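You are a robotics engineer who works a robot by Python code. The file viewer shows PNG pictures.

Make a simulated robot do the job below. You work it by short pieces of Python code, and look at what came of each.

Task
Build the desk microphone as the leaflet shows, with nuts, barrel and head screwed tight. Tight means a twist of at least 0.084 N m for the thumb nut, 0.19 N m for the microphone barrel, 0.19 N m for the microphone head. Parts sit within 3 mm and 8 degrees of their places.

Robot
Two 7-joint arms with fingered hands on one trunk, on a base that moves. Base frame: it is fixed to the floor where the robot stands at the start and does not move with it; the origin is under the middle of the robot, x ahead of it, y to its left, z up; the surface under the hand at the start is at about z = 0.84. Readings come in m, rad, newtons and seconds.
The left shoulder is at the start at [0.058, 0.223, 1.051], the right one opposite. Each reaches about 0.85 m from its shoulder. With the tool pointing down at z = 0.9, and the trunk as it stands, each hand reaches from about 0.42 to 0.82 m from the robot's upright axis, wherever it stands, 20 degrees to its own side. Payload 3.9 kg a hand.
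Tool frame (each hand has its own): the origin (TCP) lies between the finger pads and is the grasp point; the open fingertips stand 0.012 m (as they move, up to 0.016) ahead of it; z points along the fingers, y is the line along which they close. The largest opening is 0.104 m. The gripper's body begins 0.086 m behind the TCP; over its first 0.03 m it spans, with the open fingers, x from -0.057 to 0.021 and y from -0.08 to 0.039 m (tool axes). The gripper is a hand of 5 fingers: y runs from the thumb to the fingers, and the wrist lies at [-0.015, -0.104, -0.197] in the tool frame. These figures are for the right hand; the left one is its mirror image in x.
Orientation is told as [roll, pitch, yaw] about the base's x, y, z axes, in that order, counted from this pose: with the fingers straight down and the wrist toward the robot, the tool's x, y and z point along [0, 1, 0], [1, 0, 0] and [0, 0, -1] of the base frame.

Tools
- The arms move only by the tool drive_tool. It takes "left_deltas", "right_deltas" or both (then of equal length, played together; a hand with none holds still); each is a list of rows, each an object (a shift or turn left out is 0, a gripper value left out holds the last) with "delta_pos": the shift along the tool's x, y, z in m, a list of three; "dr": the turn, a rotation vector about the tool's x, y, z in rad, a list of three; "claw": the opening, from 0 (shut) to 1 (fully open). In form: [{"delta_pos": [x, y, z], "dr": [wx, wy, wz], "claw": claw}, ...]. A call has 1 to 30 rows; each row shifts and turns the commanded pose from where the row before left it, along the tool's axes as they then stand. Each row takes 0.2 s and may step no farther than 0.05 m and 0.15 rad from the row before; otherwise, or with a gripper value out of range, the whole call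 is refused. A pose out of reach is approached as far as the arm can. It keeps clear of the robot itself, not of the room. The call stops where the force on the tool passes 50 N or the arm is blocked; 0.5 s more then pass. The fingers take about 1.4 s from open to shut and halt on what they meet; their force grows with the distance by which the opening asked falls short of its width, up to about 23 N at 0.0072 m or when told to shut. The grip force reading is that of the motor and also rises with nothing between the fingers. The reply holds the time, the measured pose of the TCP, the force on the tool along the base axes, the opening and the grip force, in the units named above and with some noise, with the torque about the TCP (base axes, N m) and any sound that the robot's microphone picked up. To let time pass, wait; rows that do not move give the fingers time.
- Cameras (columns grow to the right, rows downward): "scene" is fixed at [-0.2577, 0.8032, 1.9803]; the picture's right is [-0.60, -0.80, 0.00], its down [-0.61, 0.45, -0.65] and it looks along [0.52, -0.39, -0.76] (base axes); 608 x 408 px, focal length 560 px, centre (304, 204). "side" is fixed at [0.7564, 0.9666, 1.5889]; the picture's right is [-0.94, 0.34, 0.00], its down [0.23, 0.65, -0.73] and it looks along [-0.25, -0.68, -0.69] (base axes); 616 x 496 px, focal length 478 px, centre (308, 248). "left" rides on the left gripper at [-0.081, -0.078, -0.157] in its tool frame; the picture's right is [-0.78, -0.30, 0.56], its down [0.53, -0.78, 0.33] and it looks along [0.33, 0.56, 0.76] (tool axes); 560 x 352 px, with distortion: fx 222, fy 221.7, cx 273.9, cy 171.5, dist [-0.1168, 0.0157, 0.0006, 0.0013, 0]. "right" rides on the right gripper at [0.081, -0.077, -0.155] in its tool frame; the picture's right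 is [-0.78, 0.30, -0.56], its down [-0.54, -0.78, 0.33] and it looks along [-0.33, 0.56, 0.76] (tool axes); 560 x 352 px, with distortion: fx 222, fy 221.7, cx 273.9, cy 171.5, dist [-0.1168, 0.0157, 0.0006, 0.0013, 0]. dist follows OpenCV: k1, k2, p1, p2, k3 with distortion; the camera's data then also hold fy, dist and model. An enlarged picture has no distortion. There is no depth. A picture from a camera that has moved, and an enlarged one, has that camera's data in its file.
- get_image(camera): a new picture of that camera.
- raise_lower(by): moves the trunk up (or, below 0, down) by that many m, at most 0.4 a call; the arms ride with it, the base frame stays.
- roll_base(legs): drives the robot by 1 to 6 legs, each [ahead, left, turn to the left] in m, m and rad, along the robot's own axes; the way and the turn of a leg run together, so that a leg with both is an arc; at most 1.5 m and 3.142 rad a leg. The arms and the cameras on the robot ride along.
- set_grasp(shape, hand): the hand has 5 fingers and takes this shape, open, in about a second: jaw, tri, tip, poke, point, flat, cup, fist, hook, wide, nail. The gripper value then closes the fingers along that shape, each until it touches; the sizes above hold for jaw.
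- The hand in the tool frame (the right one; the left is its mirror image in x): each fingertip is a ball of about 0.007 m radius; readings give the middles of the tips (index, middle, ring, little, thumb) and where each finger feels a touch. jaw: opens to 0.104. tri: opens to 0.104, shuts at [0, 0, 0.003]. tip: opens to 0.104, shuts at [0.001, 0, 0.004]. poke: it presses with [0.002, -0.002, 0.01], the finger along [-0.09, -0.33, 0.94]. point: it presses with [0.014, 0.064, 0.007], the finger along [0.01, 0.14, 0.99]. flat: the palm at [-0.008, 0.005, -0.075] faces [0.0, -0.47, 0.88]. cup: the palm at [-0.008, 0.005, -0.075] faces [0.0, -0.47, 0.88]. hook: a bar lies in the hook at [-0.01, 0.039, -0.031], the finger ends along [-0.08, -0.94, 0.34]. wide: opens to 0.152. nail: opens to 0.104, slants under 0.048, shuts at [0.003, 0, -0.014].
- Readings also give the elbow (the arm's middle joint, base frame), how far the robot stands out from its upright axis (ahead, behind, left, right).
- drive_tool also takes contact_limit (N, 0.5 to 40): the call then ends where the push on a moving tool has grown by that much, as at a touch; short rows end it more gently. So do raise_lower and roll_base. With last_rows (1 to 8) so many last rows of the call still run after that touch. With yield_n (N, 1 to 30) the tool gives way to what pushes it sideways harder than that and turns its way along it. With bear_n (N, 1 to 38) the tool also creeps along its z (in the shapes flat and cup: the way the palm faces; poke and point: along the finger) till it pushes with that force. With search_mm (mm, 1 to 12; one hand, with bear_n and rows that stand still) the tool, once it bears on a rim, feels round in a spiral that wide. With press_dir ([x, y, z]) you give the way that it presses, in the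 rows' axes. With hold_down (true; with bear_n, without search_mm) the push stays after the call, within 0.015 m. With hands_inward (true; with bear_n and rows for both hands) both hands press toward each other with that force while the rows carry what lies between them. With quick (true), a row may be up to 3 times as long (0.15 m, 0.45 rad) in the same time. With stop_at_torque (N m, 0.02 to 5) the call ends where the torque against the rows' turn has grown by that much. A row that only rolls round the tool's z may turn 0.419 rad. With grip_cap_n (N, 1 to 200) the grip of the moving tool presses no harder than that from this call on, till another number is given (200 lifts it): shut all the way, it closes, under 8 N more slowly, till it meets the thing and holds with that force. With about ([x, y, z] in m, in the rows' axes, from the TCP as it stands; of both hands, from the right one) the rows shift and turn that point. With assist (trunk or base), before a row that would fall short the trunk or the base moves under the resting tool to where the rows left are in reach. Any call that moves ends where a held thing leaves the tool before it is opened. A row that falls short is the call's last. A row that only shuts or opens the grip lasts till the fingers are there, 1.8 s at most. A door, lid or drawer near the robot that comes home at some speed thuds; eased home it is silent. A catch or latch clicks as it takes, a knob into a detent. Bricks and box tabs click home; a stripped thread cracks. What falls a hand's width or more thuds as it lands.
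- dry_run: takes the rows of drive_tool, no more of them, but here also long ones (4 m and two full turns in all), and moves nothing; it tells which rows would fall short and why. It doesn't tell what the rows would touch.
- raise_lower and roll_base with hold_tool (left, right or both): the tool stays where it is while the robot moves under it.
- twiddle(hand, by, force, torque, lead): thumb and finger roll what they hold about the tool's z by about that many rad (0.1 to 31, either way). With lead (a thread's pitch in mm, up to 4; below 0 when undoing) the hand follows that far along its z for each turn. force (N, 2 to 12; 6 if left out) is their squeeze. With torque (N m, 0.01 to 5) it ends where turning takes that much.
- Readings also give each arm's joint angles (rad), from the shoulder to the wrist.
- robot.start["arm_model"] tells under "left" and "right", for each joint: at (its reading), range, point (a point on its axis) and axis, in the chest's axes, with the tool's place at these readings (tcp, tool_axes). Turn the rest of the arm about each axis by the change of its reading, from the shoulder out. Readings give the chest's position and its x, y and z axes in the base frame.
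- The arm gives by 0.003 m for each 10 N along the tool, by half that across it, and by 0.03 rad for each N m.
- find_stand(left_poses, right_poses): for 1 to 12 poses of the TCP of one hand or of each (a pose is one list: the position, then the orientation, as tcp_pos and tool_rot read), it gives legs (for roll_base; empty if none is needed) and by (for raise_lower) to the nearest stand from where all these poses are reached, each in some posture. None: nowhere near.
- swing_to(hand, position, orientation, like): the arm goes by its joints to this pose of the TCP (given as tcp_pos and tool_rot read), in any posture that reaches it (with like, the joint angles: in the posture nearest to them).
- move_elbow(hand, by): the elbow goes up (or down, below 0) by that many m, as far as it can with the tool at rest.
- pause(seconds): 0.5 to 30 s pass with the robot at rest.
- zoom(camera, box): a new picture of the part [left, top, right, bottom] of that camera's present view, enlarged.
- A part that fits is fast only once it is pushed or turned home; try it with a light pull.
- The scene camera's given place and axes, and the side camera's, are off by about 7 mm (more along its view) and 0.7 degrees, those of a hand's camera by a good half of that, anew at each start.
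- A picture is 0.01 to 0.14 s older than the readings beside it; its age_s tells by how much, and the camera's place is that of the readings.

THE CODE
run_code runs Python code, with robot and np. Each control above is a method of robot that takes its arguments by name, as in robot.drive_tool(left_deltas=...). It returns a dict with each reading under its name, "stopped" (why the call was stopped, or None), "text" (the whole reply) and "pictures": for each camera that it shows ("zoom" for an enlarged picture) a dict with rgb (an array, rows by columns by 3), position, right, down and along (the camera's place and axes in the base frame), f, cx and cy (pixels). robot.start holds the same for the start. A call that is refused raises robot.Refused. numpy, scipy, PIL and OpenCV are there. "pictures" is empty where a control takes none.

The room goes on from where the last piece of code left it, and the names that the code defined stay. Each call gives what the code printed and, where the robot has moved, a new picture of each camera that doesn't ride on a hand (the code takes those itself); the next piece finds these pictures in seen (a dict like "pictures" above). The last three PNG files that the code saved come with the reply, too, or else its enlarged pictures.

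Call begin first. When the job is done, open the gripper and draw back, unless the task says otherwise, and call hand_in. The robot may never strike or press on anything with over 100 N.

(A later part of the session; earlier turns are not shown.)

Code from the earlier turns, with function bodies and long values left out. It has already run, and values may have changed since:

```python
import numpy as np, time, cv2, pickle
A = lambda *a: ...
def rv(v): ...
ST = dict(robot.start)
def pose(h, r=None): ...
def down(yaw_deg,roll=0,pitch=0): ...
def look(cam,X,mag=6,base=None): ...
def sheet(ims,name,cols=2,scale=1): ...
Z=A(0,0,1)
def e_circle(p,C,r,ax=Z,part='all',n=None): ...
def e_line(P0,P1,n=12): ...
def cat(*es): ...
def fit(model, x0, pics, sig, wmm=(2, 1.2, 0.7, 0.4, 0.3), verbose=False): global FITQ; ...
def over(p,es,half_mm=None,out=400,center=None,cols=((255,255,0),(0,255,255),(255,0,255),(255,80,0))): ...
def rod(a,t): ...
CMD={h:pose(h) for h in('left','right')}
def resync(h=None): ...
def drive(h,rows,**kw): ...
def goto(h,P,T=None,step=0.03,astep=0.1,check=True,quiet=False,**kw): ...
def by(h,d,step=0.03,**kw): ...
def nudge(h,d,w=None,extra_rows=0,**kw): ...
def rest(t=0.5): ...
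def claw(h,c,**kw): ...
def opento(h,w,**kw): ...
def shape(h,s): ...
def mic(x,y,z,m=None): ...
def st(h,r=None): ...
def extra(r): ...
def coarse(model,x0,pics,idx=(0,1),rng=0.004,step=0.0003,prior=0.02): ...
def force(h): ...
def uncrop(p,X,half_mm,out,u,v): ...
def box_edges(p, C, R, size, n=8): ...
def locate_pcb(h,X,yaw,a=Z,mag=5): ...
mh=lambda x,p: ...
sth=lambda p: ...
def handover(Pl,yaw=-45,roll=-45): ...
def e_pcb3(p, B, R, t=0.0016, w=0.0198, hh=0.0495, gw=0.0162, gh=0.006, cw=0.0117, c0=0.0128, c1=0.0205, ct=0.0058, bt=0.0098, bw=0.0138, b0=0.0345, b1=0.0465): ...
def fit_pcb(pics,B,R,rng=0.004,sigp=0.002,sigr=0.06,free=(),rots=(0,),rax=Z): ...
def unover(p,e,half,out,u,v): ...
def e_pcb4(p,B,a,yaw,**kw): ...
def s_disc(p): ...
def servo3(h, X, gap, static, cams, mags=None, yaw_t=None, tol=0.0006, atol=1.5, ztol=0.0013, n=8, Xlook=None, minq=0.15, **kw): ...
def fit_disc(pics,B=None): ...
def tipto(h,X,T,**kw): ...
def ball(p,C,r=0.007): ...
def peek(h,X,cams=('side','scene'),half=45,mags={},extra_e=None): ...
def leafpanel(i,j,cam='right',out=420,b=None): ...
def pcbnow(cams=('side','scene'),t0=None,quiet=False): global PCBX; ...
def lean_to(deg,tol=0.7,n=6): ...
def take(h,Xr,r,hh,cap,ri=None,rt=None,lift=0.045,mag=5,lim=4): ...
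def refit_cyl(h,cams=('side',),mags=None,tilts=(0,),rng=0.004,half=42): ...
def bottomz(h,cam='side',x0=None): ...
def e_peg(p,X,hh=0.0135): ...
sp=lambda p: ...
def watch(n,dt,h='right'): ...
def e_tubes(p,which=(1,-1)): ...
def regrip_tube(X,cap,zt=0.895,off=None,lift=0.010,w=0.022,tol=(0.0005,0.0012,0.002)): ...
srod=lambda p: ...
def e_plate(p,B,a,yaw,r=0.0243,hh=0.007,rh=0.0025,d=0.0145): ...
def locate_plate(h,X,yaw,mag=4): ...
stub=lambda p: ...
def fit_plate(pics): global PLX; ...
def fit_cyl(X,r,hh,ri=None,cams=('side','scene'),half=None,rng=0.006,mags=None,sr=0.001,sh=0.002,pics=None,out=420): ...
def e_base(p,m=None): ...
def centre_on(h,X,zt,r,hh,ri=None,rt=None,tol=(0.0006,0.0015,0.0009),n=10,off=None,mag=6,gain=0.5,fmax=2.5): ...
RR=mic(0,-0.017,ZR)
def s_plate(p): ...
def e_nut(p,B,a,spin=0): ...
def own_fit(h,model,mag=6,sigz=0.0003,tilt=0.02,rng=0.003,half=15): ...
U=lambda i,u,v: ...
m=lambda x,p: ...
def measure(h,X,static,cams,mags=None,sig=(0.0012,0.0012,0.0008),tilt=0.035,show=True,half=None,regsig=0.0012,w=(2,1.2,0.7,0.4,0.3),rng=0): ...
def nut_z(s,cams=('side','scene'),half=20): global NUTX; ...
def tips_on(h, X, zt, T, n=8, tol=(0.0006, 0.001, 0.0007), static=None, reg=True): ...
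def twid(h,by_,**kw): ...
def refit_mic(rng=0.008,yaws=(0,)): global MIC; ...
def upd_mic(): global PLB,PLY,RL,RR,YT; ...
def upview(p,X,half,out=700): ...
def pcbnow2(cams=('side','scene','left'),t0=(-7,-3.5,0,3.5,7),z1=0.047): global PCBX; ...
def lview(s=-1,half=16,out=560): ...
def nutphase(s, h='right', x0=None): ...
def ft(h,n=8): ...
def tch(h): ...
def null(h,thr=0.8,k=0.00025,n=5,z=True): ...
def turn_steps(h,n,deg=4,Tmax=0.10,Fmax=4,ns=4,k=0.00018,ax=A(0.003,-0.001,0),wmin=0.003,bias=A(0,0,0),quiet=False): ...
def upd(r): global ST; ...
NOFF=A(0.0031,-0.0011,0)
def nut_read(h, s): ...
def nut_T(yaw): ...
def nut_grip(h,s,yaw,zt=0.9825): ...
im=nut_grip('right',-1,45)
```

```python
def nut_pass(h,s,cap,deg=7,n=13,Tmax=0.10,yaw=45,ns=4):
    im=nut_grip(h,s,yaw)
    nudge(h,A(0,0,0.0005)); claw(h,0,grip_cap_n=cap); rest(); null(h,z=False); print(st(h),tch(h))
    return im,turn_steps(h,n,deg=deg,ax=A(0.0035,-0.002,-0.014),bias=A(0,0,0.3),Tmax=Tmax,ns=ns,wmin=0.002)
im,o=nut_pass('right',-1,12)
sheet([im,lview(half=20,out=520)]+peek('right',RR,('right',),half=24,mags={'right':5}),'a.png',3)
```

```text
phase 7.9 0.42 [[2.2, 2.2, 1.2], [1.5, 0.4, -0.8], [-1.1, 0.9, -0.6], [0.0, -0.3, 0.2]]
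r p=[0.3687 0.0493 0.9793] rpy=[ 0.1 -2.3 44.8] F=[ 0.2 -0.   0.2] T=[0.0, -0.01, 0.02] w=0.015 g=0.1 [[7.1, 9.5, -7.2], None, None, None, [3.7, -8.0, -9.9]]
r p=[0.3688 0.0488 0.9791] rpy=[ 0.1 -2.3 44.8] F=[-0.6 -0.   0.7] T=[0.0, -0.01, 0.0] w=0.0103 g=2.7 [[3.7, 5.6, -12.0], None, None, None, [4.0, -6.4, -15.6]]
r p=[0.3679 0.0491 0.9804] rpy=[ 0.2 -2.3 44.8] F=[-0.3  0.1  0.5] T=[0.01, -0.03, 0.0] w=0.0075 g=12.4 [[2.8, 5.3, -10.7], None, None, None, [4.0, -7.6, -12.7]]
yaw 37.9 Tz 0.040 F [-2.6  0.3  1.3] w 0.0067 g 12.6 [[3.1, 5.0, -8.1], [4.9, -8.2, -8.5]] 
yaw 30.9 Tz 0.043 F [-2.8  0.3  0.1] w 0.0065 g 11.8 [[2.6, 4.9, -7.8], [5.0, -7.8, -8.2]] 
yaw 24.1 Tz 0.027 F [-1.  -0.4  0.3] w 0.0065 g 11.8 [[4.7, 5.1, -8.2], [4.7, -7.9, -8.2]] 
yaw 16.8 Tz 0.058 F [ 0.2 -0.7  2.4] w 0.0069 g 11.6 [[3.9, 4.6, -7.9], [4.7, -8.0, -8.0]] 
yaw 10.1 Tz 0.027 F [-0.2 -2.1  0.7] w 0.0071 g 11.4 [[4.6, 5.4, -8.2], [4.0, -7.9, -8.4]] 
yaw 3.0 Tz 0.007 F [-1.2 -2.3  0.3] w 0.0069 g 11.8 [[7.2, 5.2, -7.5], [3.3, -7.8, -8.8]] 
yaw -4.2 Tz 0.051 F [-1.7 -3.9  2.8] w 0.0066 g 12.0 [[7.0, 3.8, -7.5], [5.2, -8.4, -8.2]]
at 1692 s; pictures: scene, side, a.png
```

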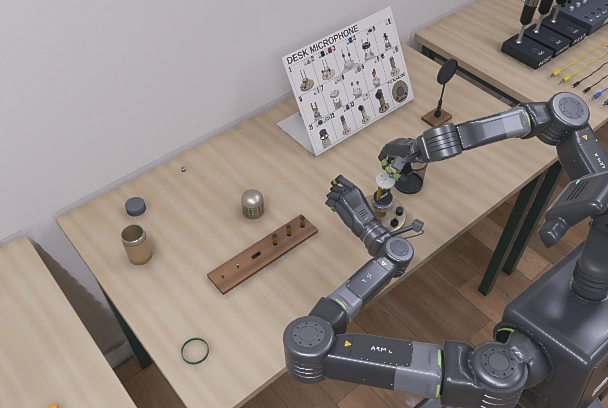

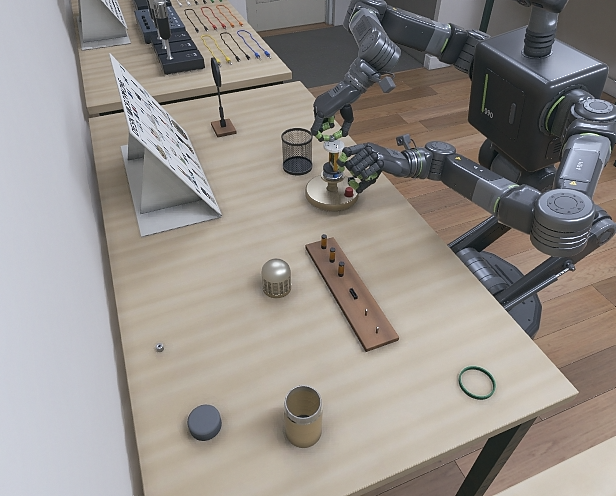

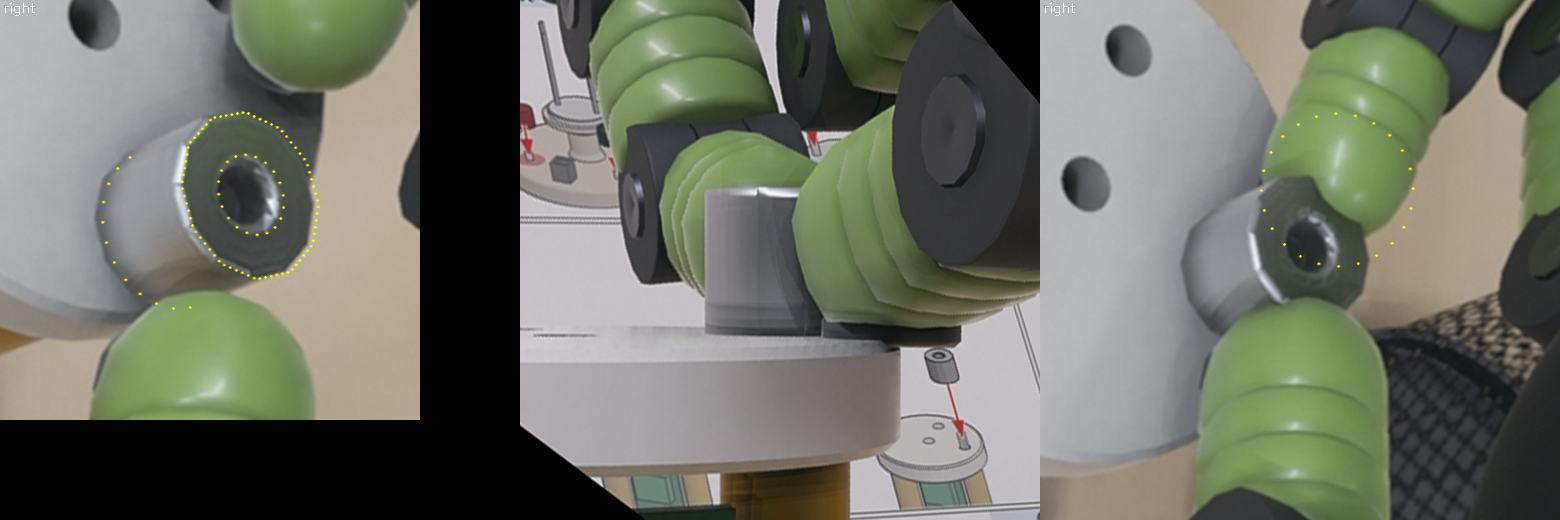

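```python
null('right',thr=1.0,k=0.0002,n=6); print(st('right'))
claw('right',0,grip_cap_n=3); null('right',thr=0.8); opento('right',0.02); rest(); print(st('right'))
by('right',A(0,0,0.004),0.002,quiet=True); rest()
Xn,ph,q,im=nut_read('right',-1); print(Xn,ph,q)
by('right',A(0,0,0.05),0.008,quiet=True); rest()
ims=refit_mic(rng=0.005,yaws=(-6,-3,0,3,6))
sheet([im,lview(half=16,out=560)]+ims[:2],'a.png',4,0.85)
```

```text
r p=[0.3664 0.0435 0.9818] rpy=[ 0.2 -2.3 -4.1] F=[ 0.4 -0.6  0.4] T=[0.01, 0.02, 0.02] w=0.006 g=11.5
r p=[0.3637 0.0435 0.9817] rpy=[ 0.1 -2.2 -4.2] F=[ 0.  -0.2 -0.4] T=[-0.02, -0.01, -0.02] w=0.0194 g=0.1
[0.3643 0.0504 1.0003] 10.2 0.6
MIC [ 0.3657  0.0668 -0.0193] moved [0.5 0.2] 0.2 [0.43, 0.65, 0.33, 0.46]
at 1706 s; pictures: scene, side, a.png
```

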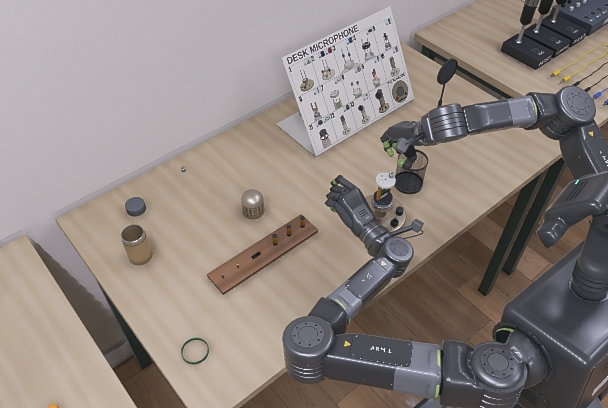

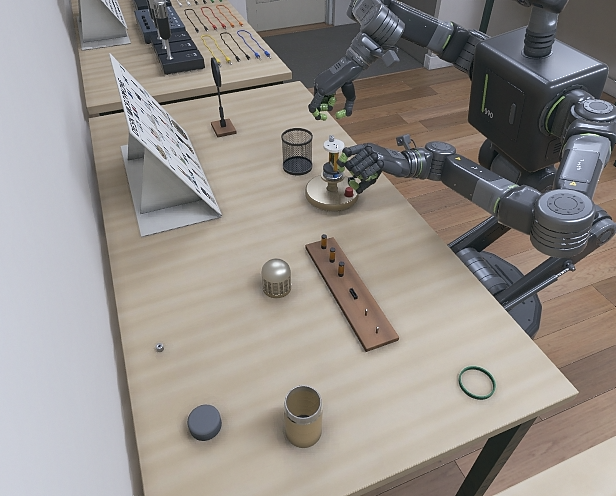

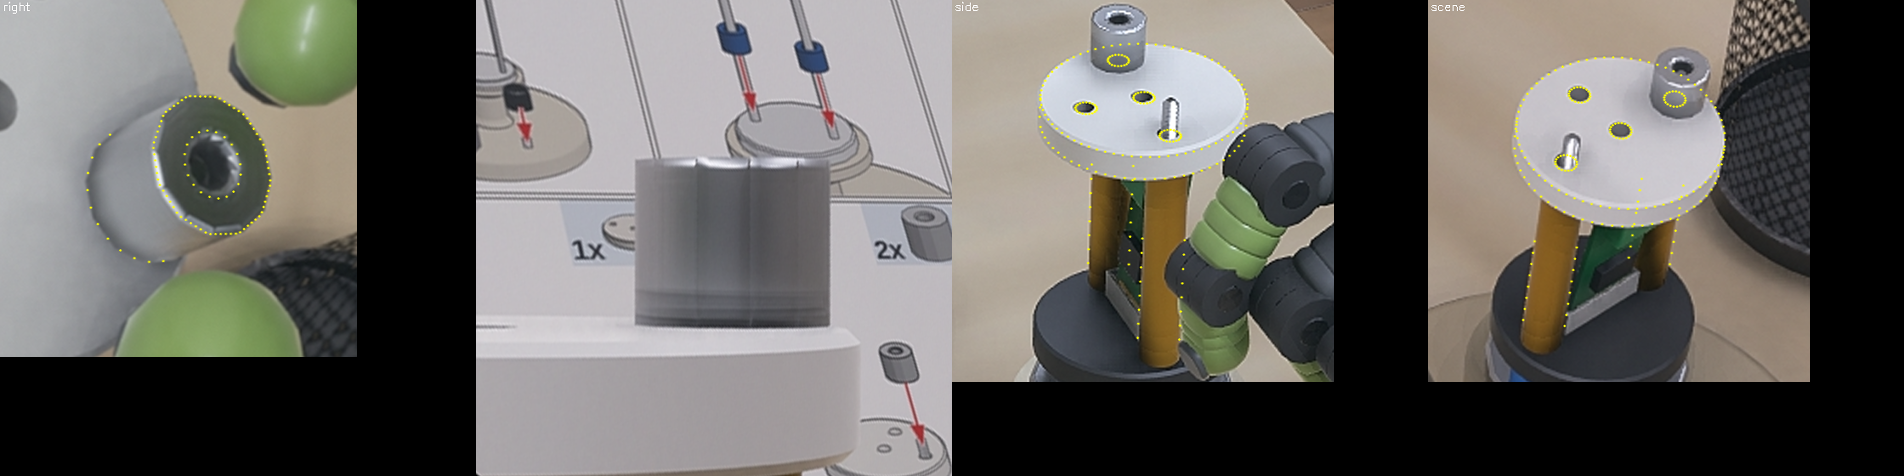

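```python
shape('right','tri'); opento('right',0.018)
def tri_grip(h,s,yaw,zt=1.0005,w=0.017):
    off=A(-0.0003 if h=='right' else 0.0003,-0.0012,0.0037)
    opento(h,w); X=mic(0,0.017*s,0); T=down(yaw); resync(h); zc=zt-0.0037
    P=CMD[h][0]
    if P[2]<zt+0.003: goto(h,A(P[0],P[1],zt+0.003),None,step=0.002,quiet=True)
    elif P[2]>zt+0.02: goto(h,A(X[0],X[1],zc+0.016)-T@off,T,step=0.01,astep=0.12,quiet=True)
    goto(h,A(X[0],X[1],zc+0.003)-T@off,T,step=0.003,astep=0.12,quiet=True,contact_limit=3); log=[]
    for k in range(8):
        rest(); Xn,ph,q,im=nut_read(h,s); P,Tm=pose(h); e=A(Xn[0],Xn[1],zc+0.0015)-(P+Tm@off); et=Tm.T@e; log.append((et*1000).round(1).tolist())
        if q<0.3: sheet([im],'a.png'); raise RuntimeError('nut not found')
        if (np.abs(et)<(0.0007,0.001,0.0015)).all() or k==7: break
        nudge(h,e*0.5)
    print(' phase',ph,q,log)
    r=drive(h,[{}]*8,bear_n=1.5); print(st(h),tch(h))
    claw(h,0,grip_cap_n=3); rest(); null(h,z=False); print(st(h),tch(h))
    return im
im=tri_grip('right',-1,35)
sheet([im,lview(half=20,out=520)]+peek('right',RR,('right',),half=24,mags={'right':5}),'a.png',3)
```

```text
phase 14.5 0.62 [[0.7, 2.5, 2.3], [1.4, 1.4, -0.7], [1.6, -0.7, 0.2], [-1.1, -0.2, 0.4], [-0.6, -0.4, 0.3]]
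r p=[0.3668 0.0516 0.9999] rpy=[ 0.3 -0.1 35.1] F=[-0.  -0.2  0.9] T=[0.02, 0.0, 0.01] w=0.0179 g=0.1 [[8.0, 16.2, 11.9], None, None, None, None]
r p=[0.3652 0.0521 1.0003] rpy=[ 0.3 -0.1 35.1] F=[-0.2 -0.1  3.3] T=[0.01, -0.01, 0.04] w=0.0018 g=3.2 [[4.9, 6.2, 9.0], [-4.9, 2.0, 4.7], None, None, [0.1, -9.3, 3.4]]
at 1721 s; pictures: scene, side, a.png
```

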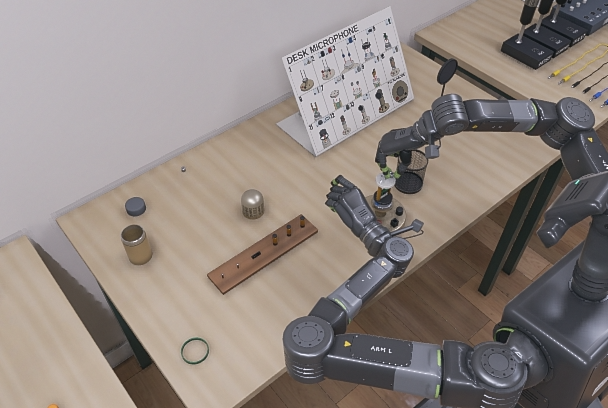

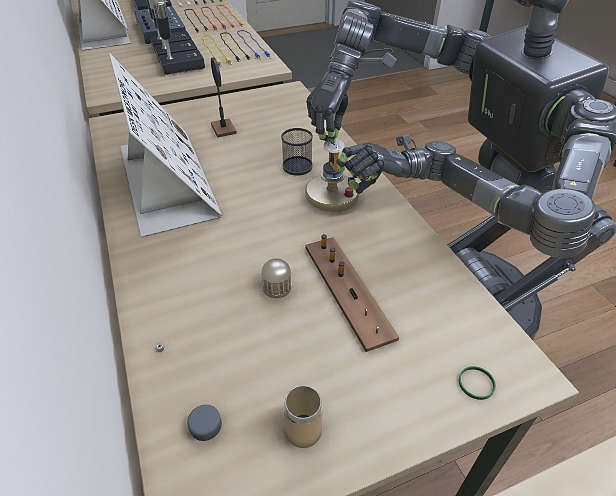

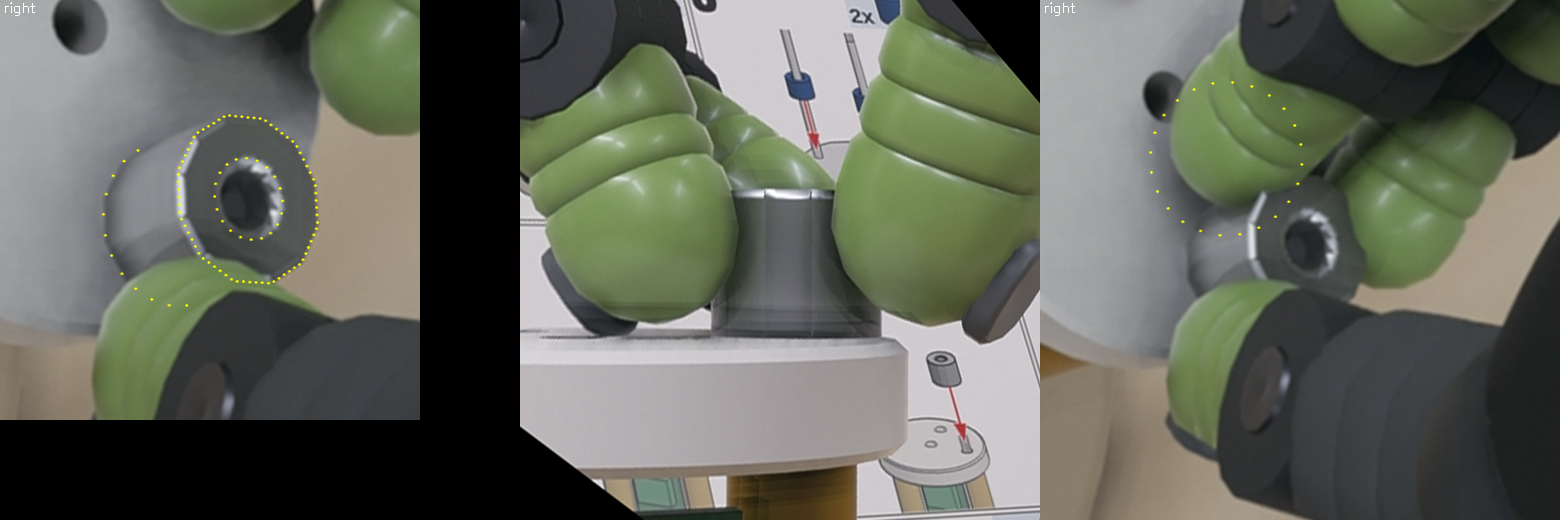

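```python
nudge('right',A(0,0,0.0008),extra_rows=2); print(st('right'),tch('right'))
claw('right',0,grip_cap_n=9); rest(); print(st('right'),tch('right')); null('right'); print(st('right'),tch('right'),np.array(ST['right_fingertips'])[[0,1,4]])
o=turn_steps('right',8,deg=5,ax=A(0,-0.002,0.004),bias=A(0,0,0.3),wmin=-1,Fmax=3.5)
sheet([lview(half=20,out=520)]+peek('right',RR,('right',),half=24,mags={'right':5}),'a.png',3)
```

```text
r p=[0.365  0.052  1.0004] rpy=[ 0.3  0.  35.1] F=[ 0.4 -0.   1.7] T=[-0.01, -0.01, 0.0] w=0.0018 g=3.1 [[5.1, 4.0, 7.1], [-4.7, 2.3, 4.8], None, None, [-0.3, -8.8, 2.9]]
r p=[0.3656 0.0515 0.9996] rpy=[ 0.3 -0.1 35.2] F=[-1.2 -0.3  0.5] T=[-0.04, -0.01, 0.0] w=0.0008 g=8.6 [[5.4, 1.1, 3.8], [-5.8, 0.7, 4.1], None, None, [0.4, -8.1, 3.1]]
r p=[0.3654 0.0515 0.9996] rpy=[ 0.3  0.1 35. ] F=[ 0.1 -0.2  0.6] T=[-0.03, 0.0, -0.01] w=0.0008 g=9.1 [[5.9, 1.7, 4.0], [-5.5, 2.3, 5.3], None, None, [-0.4, -7.9, 3.4]] [[ 0.0093  0.0046  0.0047]
 [-0.0087  0.0055  0.0038]
 [ 0.0005 -0.0131  0.003 ]]
yaw 30.3 Tz 0.003 F [ 0.2 -0.8  0.2] w 0.0016 g 8.6 [[6.6, 2.4, 4.8], [-4.8, 1.8, 6.1], [0.0, -8.1, 3.5]] 
yaw 25.0 Tz 0.048 F [-0.1  0.1  0.9] w 0.0015 g 9.1 [[6.2, 2.1, 4.1], [-4.2, 2.1, 5.3], [0.6, -7.8, 3.1]] 
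yaw 20.4 Tz 0.048 F [-2.4 -1.   0.3] w 0.0015 g 9.6 [[6.0, -0.1, 4.2], [-5.5, 1.6, 4.2], [1.0, -7.6, 2.9]] 
yaw 15.1 Tz 0.078 F [ 0.1 -0.9  0.5] w 0.0014 g 8.8 [[5.2, 1.4, 4.8], [-5.0, 2.3, 6.2], [1.0, -8.2, 3.5]] 
yaw 10.4 Tz 0.062 F [-2.6 -0.8  0.4] w 0.0016 g 8.9 [[6.6, 3.3, 6.1], [-4.0, 1.5, 4.8], [1.6, -7.1, 3.0]] 
yaw 5.0 Tz 0.005 F [-2.3 -1.9  2.6] w 0.0018 g 8.6 [[4.6, 4.9, 6.9], [-4.6, 2.2, 2.7], [1.0, -7.5, 2.7]] 
yaw 0.3 Tz 0.029 F [-1.3  1.7  0.6] w 0.0016 g 9.2 [[5.6, 4.6, 4.9], [-4.2, 1.7, 3.6], [0.6, -6.3, 2.9]] 
yaw -4.8 Tz 0.059 F [-1.8  0.9 -0.4] w 0.0016 g 9.1 [[6.2, 4.2, 4.6], [-4.5, 0.6, 4.8], [0.0, -7.0, 2.8]]
at 1738 s; pictures: scene, side, a.png
```

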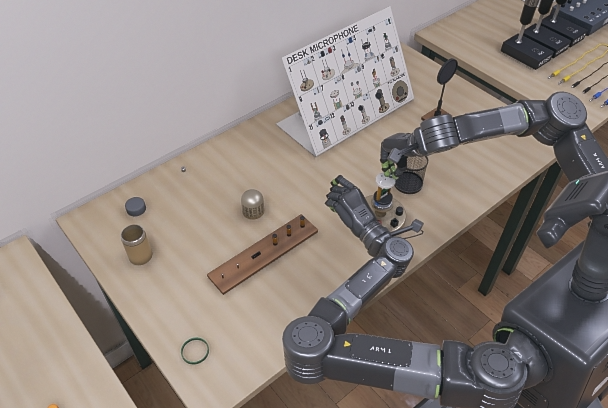

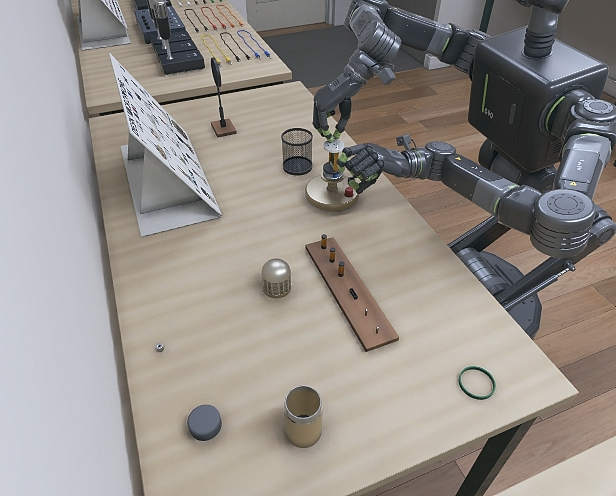

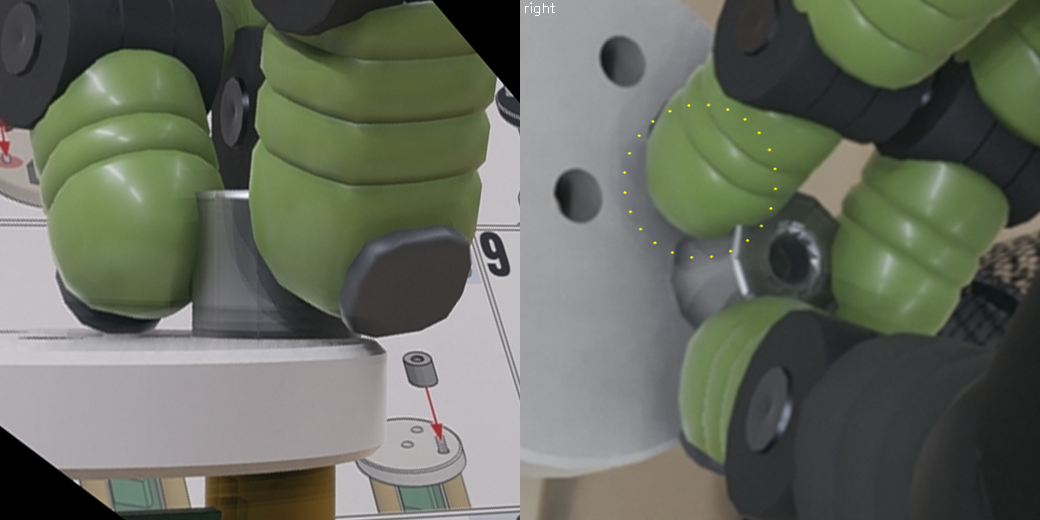

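```python
claw('right',0,grip_cap_n=3); null('right',thr=0.8); opento('right',0.02); rest(); by('right',A(0,0,0.004),0.002,quiet=True); rest()
Xn,ph,q,im=nut_read('right',-1); print(Xn,ph,q)
by('right',A(0,0,0.03),0.008,quiet=True); rest()
def spin(h,deg,thr,rate=4,ax=A(0,0,0),**kw):
    # turn clockwise (seen from above) about the upright through ax (tool frame)
    P,T=CMD[h]; n=int(np.ceil(abs(deg)/rate)); w=A(0,0,-np.radians(deg)/n); rows=[]; y0=ST[h+'_tool_rot'][2]
    for i in range(n):
        c=T@ax; rows.append({'delta_pos':(T.T@(c-rv(w)@c)).tolist(),'dr':(T.T@w).tolist()}); T=rv(w)@T
    if thr: kw['stop_at_torque']=thr
    r=drive(h,rows,**kw); print(f"spin thr {thr}: turned {np.degrees(y0-r[h+'_tool_rot'][2]):.1f}",st(h),extra(r)); return r
for thr in(0.08,0.06,0.04):
    goto('right',CMD['right'][0],down(35),quiet=True); r=spin('right',60,thr)
sheet([im],'a.png')
```

```text
[0.3634 0.0503 1.0003] 22.9 0.61
spin thr 0.08: turned 60.2 r p=[0.3658 0.051  1.0342] rpy=[ -0.1  -0.2 -25.3] F=[0.3 0.3 0.4] T=[-0.02, 0.01, 0.02] w=0.02 g=0.1 
spin thr 0.06: turned 60.1 r p=[0.3644 0.0511 1.0358] rpy=[  0.2  -0.1 -25. ] F=[ 0.  -0.4  0.4] T=[0.0, 0.07, 0.0] w=0.02 g=0.1 
spin thr 0.04: turned 59.9 r p=[0.3638 0.0487 1.0352] rpy=[ -0.1  -0.3 -25.2] F=[ 0.1 -0.9  0.5] T=[0.01, -0.03, 0.02] w=0.02 g=0.0
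at 1765 s; pictures: scene, side, a.png
```

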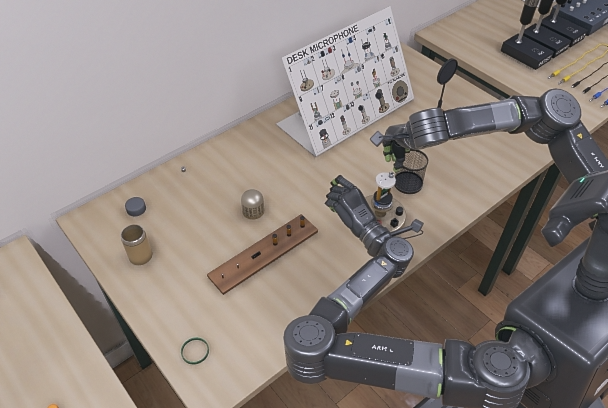

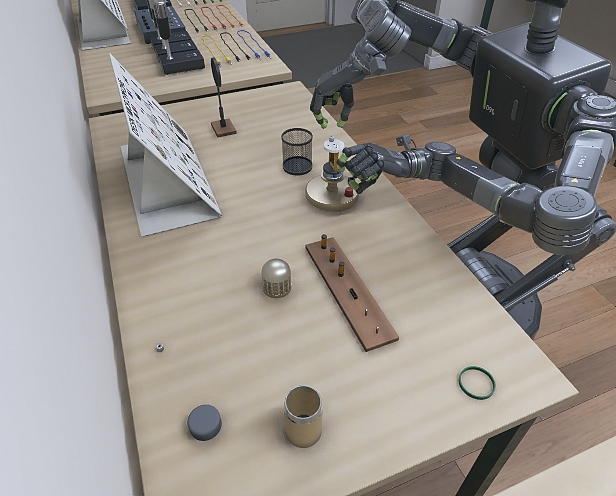

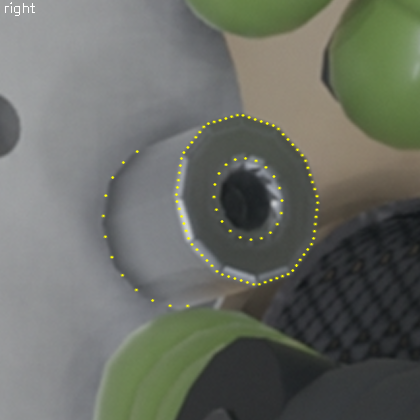

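```python
def tri_pass(h,s,cap,thr,yaw=35,deg=70,rate=3):
    im=tri_grip(h,s,yaw)
    for k in range(3):
        if force(h)[2]<0.7 and k: break
        nudge(h,A(0,0,0.0006),extra_rows=2)
    claw(h,0,grip_cap_n=cap); rest(); null(h); print(st(h),tch(h))
    r=spin(h,deg,thr,rate=rate,ax=A(0,-0.0015,0.004)); F,Tq,_=ft(h,5); print('  after: Tz',Tq[2].round(3),F.round(1),tch(h))
    im2=lview(s,half=20,out=420)
    null(h,thr=1.0); claw(h,0,grip_cap_n=3); null(h,thr=0.8); opento(h,0.018); rest(); by(h,A(0,0,0.004),0.002,quiet=True); rest()
    Xn,ph,q,im3=nut_read(h,s); print('  phase now',ph,q,Xn)
    return r,[im,im2,im3]
r,ims=tri_pass('right',-1,11,0.10)
sheet(ims,'a.png',3)
```

```text
phase 23.1 0.5 [[-1.8, 1.2, 1.1], [1.2, -2.4, -0.1], [0.8, 1.3, 1.2], [0.0, -0.5, 1.4]]
r p=[0.3658 0.052  0.9996] rpy=[ 0.2 -0.2 35.2] F=[-0.2 -0.3  0.4] T=[0.04, -0.01, 0.0] w=0.019 g=0.1 [[10.1, 16.6, 12.3], None, None, None, None]
r p=[0.3657 0.0519 0.9999] rpy=[ 0.3 -0.2 35.2] F=[ 0.5 -0.1  2.7] T=[0.04, 0.0, 0.04] w=0.0053 g=2.7 [[4.9, 7.1, 8.8], [-4.0, 1.3, 3.1], None, None, [0.1, -8.5, 2.6]]
r p=[0.3666 0.0499 0.9994] rpy=[ 0.3 -0.3 35.3] F=[ 0.5 -0.4  0.6] T=[0.02, -0.03, 0.0] w=0.0025 g=11.1 [[7.2, 3.3, 3.5], [-3.9, -0.1, 5.9], None, None, [1.5, -7.9, 3.6]]
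spin thr 0.1: turned 70.3 r p=[0.3652 0.0472 0.9992] rpy=[ -0.2  -0.5 -35. ] F=[-5.1 -1.   2.1] T=[-0.05, 0.06, 0.04] w=0.0 g=10.9 
  after: Tz 0.044 [-5.2 -1.2  2. ] [[5.8, 1.2, 4.0], [-4.6, -2.7, 9.4], None, None, [0.2, -8.2, 2.6]]
  phase now 28.9 0.46 [0.3642 0.0495 1.0003]
at 1803 s; pictures: scene, side, a.png
```

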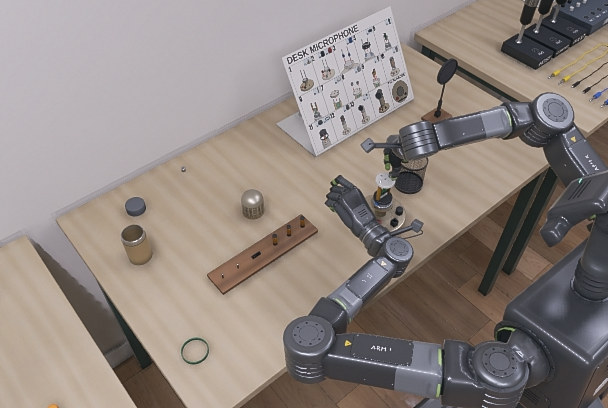

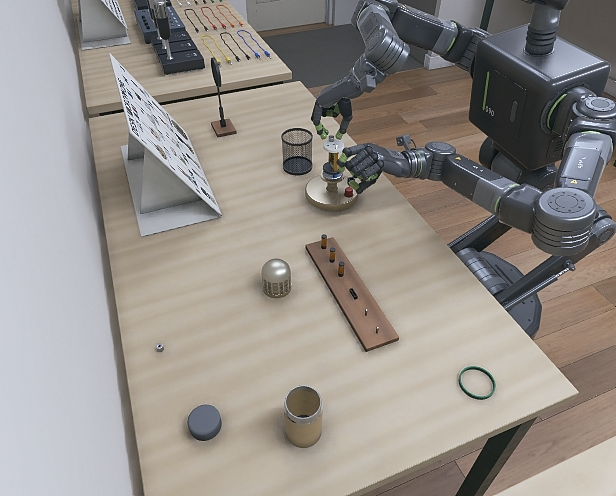

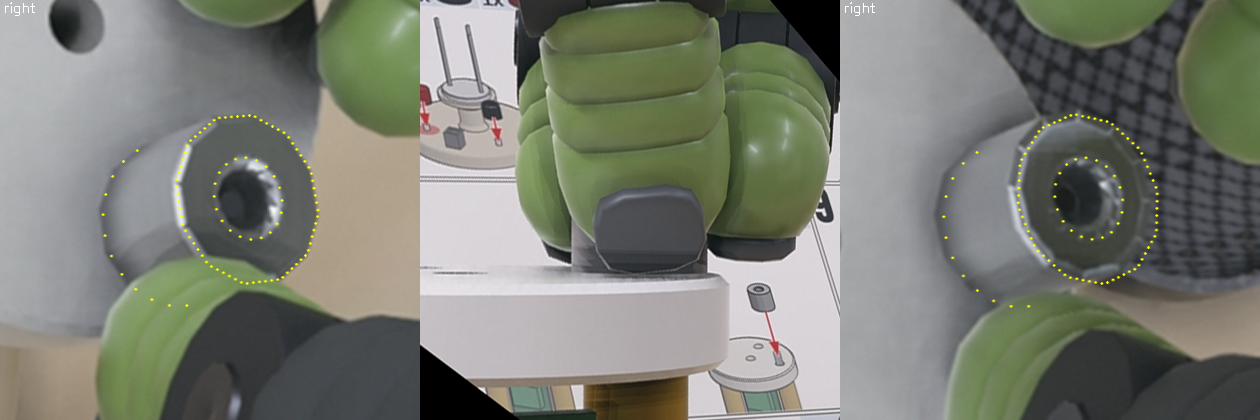

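```python
def chuck(h,s,yaw,bear,cap=12):
    X=mic(0,0.017*s,0); T=down(yaw); off=A(0,0.0008,0.0037); resync(h)
    P=CMD[h][0]; goto(h,A(P[0],P[1],max(P[2],1.0155)),None,step=0.004,quiet=True)
    opento(h,0.016); goto(h,A(X[0],X[1],1.012)-T@off,T,step=0.006,astep=0.12,quiet=True); log=[]
    for k in range(8):
        rest(); Xn,ph,q,im=nut_read(h,s); P,Tm=pose(h); e=A(Xn[0],Xn[1],1.0105)-(P+Tm@off); et=Tm.T@e; log.append((et*1000).round(1).tolist())
        if q<0.3: sheet([im],'a.png'); raise RuntimeError('nut not found')
        if (np.abs(et)<(0.0007,0.0008,0.0015)).all() or k==7: break
        nudge(h,e*0.5)
    print(' phase',ph,q,log)
    claw(h,0,grip_cap_n=cap); rest(); print(np.array(ST[h+'_fingertips'])[[0,1,4]])
    r=drive(h,[{}]*12,bear_n=bear); print(st(h),tch(h),extra(r))
    return im
im=chuck('right',-1,35,12)
sheet([im,lview(half=20,out=520)]+peek('right',RR,('right',),half=24,mags={'right':5}),'a.png',3)
```

```text
phase 17.3 0.59 [[0.4, 2.3, 1.2], [1.2, 0.8, -0.1], [-0.9, 0.9, 0.3], [-0.9, 2.0, 1.2], [-1.4, 2.1, 1.1], [1.1, -2.3, -0.2], [0.8, -2.2, -0.4], [-0.1, -1.5, -1.0]]
[[ 0.0094  0.0027  0.0036]
 [-0.0092  0.0017  0.003 ]
 [ 0.0002 -0.0024  0.0023]]
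r p=[0.3657 0.0517 1.0114] rpy=[ 0.3 -0.3 34.7] F=[-0.8 -0.7 10.9] T=[-0.02, 0.1, 0.0] w=0.0 g=4.8 [None, None, None, None, [1.0, -3.9, 8.9]]
at 1821 s; pictures: scene, side, a.png
```

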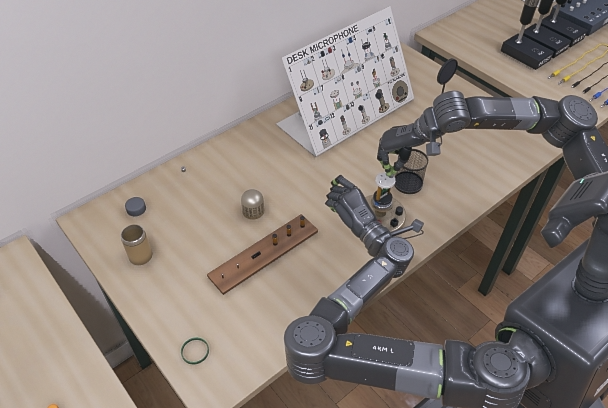

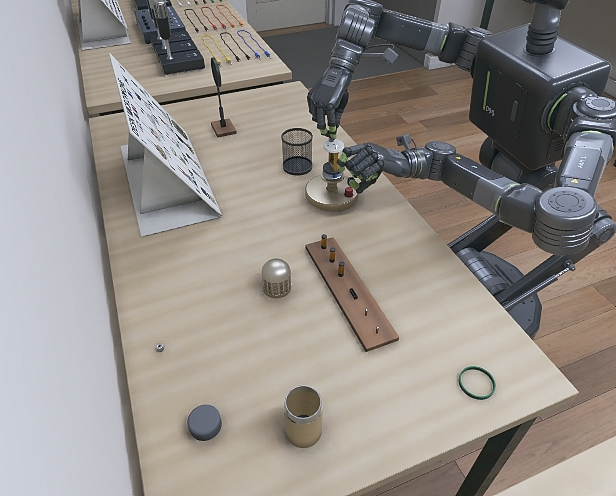

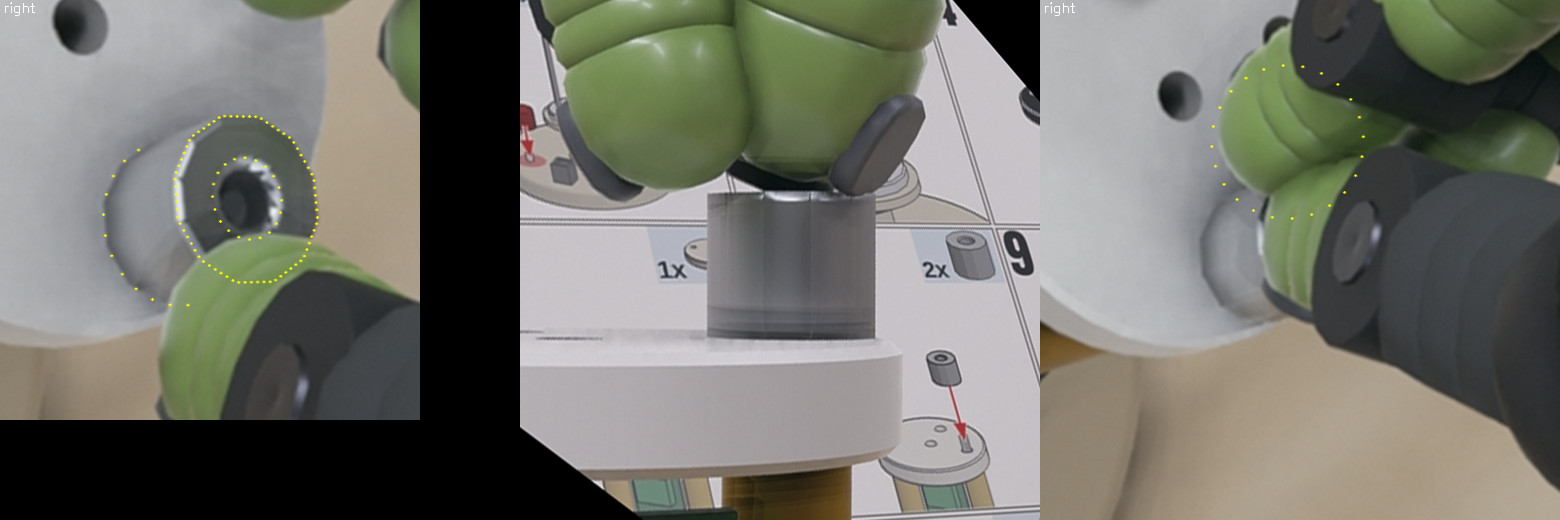

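```python
resync('right'); by('right',A(0,0,0.025),0.004,quiet=True); shape('right','tip'); opento('right',0.016)
def chuck(h,s,yaw,bear,w=0.003):
    X=mic(0,0.017*s,0); T=down(yaw); off=A(0.0003,-0.0003,0.0037); resync(h)
    P=CMD[h][0]; goto(h,A(P[0],P[1],max(P[2],1.0155)),None,step=0.004,quiet=True)
    opento(h,0.016); goto(h,A(X[0],X[1],1.012)-T@off,T,step=0.006,astep=0.12,quiet=True); log=[]
    for k in range(10):
        rest(); Xn,ph,q,im=nut_read(h,s); P,Tm=pose(h); e=A(Xn[0],Xn[1],1.0105)-(P+Tm@off); et=Tm.T@e; log.append((et*1000).round(1).tolist())
        if q<0.3: sheet([im],'a.png'); raise RuntimeError('nut not found')
        if (np.abs(et)<(0.0007,0.0007,0.0015)).all() or k==9: break
        nudge(h,e*0.4)
    print(' phase',ph,q,log)
    opento(h,w,grip_cap_n=20); rest(); print(np.array(ST[h+'_fingertips'])[[0,4]])
    r=drive(h,[{}]*12,bear_n=bear); print(st(h),tch(h),extra(r))
    return im
im=chuck('right',-1,40,12)
sheet([im,lview(half=20,out=520)]+peek('right',RR,('right',),half=24,mags={'right':5}),'a.png',3)
```

```text
phase 16.9 0.54 [[0.2, -0.6, 1.8], [-1.6, -0.8, -0.6], [0.4, 3.0, 0.2], [0.4, 0.4, 0.8]]
[[ 0.002   0.008   0.0037]
 [-0.0006 -0.0109  0.0037]]
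r p=[0.3658 0.0515 1.0076] rpy=[-0.3 -0.4 40.2] F=[-1.8 -1.1 10. ] T=[-0.02, 0.04, 0.0] w=0.0052 g=11.3 [[1.4, 2.2, 6.1], None, None, None, [0.0, -5.1, 7.1]]
at 1836 s; pictures: scene, side, a.png
```

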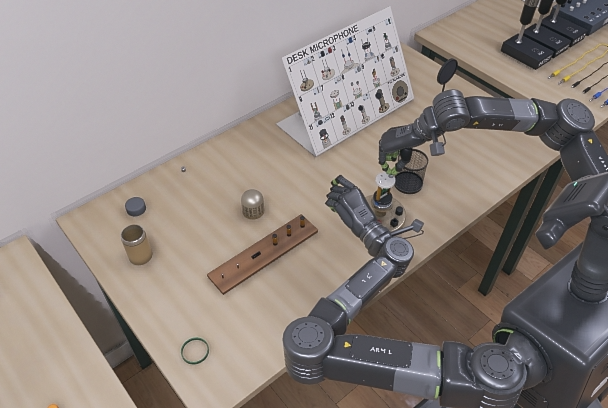

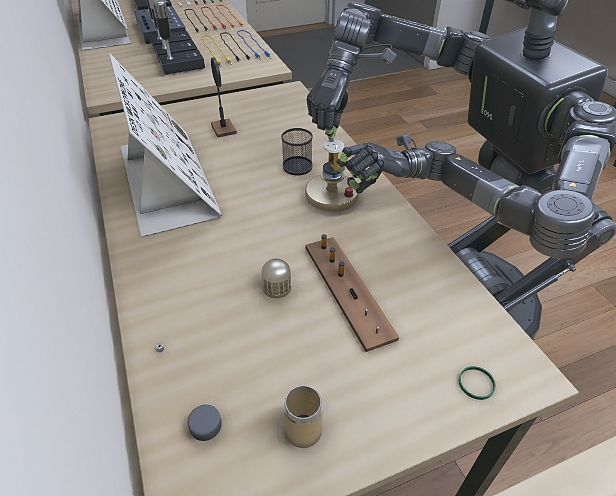

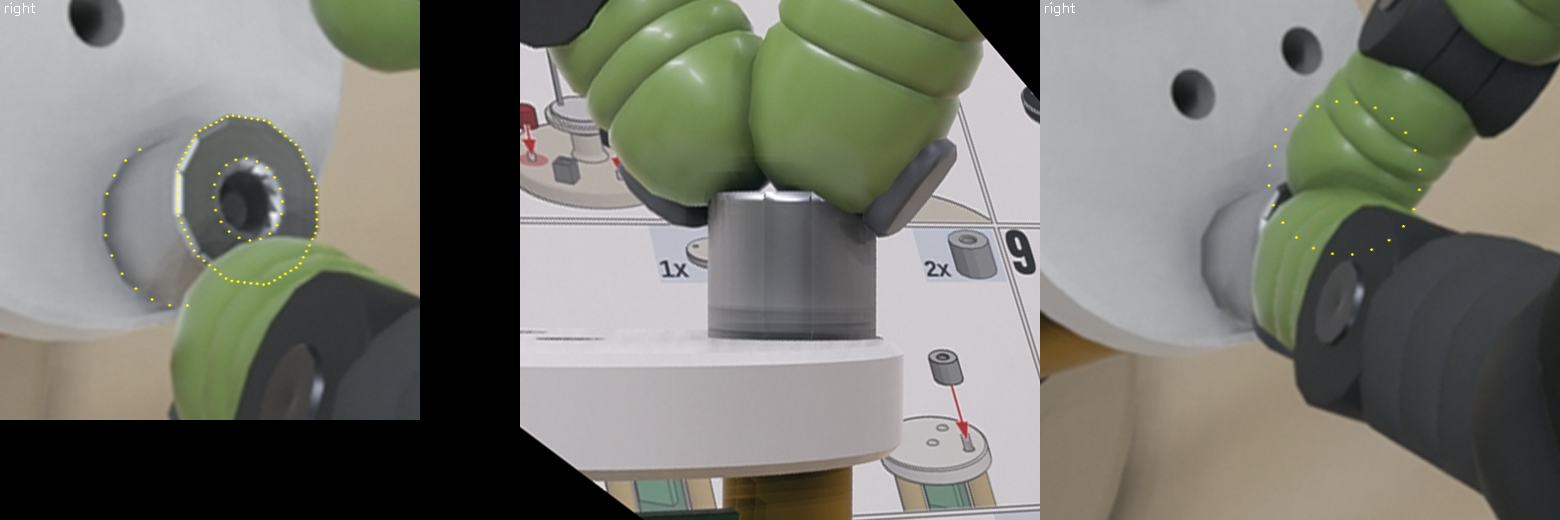

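```python
import inspect, os
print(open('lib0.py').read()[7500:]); 
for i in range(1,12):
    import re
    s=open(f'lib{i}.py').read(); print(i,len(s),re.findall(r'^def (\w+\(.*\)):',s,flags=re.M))
```

```text
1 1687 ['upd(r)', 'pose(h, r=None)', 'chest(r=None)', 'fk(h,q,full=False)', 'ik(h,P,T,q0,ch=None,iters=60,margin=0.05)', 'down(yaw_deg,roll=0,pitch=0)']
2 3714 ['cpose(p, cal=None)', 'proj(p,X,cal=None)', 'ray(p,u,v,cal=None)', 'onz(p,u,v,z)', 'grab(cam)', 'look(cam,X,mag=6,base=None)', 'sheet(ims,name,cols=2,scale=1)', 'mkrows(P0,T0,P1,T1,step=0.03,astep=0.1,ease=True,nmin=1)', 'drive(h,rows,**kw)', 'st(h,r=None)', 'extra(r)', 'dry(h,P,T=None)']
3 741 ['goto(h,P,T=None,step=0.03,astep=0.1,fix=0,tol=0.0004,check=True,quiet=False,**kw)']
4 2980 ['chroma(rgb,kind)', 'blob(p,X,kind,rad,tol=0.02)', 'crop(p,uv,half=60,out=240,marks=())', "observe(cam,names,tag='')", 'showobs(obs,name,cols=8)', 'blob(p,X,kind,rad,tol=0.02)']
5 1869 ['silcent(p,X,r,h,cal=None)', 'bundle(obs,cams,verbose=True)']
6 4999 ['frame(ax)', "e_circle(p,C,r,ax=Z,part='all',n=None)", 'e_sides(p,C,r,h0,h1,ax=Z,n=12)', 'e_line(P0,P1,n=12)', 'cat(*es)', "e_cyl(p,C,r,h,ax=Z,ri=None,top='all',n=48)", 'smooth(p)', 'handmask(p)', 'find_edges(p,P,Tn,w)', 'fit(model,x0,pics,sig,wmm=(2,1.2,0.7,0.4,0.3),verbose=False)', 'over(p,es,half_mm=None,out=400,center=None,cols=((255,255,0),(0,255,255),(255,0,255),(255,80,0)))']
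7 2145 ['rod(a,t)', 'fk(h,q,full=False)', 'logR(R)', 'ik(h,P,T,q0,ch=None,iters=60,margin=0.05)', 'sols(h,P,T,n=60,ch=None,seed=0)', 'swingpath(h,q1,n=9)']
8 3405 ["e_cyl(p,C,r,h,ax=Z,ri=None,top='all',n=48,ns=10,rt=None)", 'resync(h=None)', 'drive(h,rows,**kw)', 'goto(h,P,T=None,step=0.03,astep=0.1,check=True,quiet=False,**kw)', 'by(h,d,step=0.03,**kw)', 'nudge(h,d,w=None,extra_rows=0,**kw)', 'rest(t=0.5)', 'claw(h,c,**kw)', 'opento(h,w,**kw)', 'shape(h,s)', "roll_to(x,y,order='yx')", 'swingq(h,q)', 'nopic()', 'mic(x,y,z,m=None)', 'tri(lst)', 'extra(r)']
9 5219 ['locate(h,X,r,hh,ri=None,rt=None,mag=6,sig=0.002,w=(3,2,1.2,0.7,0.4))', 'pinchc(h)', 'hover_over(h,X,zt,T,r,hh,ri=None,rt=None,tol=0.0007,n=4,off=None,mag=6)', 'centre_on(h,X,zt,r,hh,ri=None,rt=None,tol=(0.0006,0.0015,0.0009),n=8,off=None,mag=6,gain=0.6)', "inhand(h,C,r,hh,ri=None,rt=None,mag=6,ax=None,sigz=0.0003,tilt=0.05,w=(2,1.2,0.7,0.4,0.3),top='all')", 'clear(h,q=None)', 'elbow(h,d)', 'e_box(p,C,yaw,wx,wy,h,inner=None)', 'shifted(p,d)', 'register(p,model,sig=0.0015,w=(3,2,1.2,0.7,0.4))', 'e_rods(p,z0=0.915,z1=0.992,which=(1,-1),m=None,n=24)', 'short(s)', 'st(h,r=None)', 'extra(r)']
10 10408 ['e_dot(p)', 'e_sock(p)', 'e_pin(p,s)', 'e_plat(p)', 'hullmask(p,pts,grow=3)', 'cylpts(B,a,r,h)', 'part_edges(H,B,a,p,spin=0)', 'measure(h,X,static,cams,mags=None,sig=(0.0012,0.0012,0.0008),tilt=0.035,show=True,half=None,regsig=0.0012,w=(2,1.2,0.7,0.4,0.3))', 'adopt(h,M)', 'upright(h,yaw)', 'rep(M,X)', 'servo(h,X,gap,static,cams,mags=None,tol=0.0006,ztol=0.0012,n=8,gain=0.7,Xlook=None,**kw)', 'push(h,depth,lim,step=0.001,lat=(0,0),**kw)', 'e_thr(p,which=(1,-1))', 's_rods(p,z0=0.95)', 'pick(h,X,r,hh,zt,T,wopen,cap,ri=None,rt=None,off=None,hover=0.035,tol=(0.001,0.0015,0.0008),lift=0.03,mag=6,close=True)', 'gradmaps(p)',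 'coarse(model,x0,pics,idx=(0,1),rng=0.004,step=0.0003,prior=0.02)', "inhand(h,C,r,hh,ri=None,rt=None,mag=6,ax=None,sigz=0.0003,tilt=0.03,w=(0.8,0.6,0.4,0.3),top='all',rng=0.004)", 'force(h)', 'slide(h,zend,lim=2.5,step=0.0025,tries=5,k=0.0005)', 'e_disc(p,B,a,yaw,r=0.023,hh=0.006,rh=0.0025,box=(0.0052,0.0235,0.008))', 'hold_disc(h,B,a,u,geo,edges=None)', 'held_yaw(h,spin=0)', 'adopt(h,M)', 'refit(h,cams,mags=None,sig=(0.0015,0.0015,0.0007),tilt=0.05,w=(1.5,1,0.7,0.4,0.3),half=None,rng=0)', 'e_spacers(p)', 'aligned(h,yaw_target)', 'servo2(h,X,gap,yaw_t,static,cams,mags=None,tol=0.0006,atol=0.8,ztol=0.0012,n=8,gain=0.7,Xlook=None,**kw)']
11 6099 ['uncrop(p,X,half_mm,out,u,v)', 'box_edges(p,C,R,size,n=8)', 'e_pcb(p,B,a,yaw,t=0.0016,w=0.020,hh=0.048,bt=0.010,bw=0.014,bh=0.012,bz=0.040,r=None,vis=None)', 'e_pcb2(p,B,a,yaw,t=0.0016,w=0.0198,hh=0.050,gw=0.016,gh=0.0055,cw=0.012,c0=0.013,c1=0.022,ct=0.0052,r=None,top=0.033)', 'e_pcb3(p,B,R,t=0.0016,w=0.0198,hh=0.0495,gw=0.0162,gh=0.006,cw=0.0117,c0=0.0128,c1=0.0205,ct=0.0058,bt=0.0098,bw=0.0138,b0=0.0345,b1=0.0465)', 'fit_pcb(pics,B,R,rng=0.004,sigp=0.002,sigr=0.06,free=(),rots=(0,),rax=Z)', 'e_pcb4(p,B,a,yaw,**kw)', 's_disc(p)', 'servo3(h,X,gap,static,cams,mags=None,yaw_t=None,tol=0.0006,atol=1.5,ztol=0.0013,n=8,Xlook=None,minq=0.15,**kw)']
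at 1836 s; pictures: none, as the robot has not moved
```

```python
h='right'
print(st(h),tch(h))
im0=lview(-1,half=20,out=480)
r=drive(h,[{}]*10,bear_n=20); print(st(h),tch(h),extra(r))
F,Tq,sd=ft(h,4); print(F,Tq,sd)
im1=lview(-1,half=20,out=480)
sheet([im0,im1],'a.png')
```

```text
r p=[0.3658 0.0515 1.0076] rpy=[-0.3 -0.4 40.2] F=[-1.8 -1.1 10. ] T=[-0.02, 0.04, 0.0] w=0.0052 g=11.3 [[1.4, 2.2, 6.1], None, None, None, [0.0, -5.1, 7.1]]
r p=[0.3659 0.0513 1.0074] rpy=[-0.3 -0.9 40. ] F=[-1.9 -1.9 18.7] T=[-0.01, 0.04, -0.05] w=0.0066 g=10.8 [[1.7, 4.1, 6.9], None, None, None, [0.0, -6.3, 6.6]] 
[-0.805  -1.8425 20.91  ] [ 0.     0.025 -0.01 ] [0.0122 0.0218 0.0187]
at 1840 s; pictures: scene, side, a.png
```

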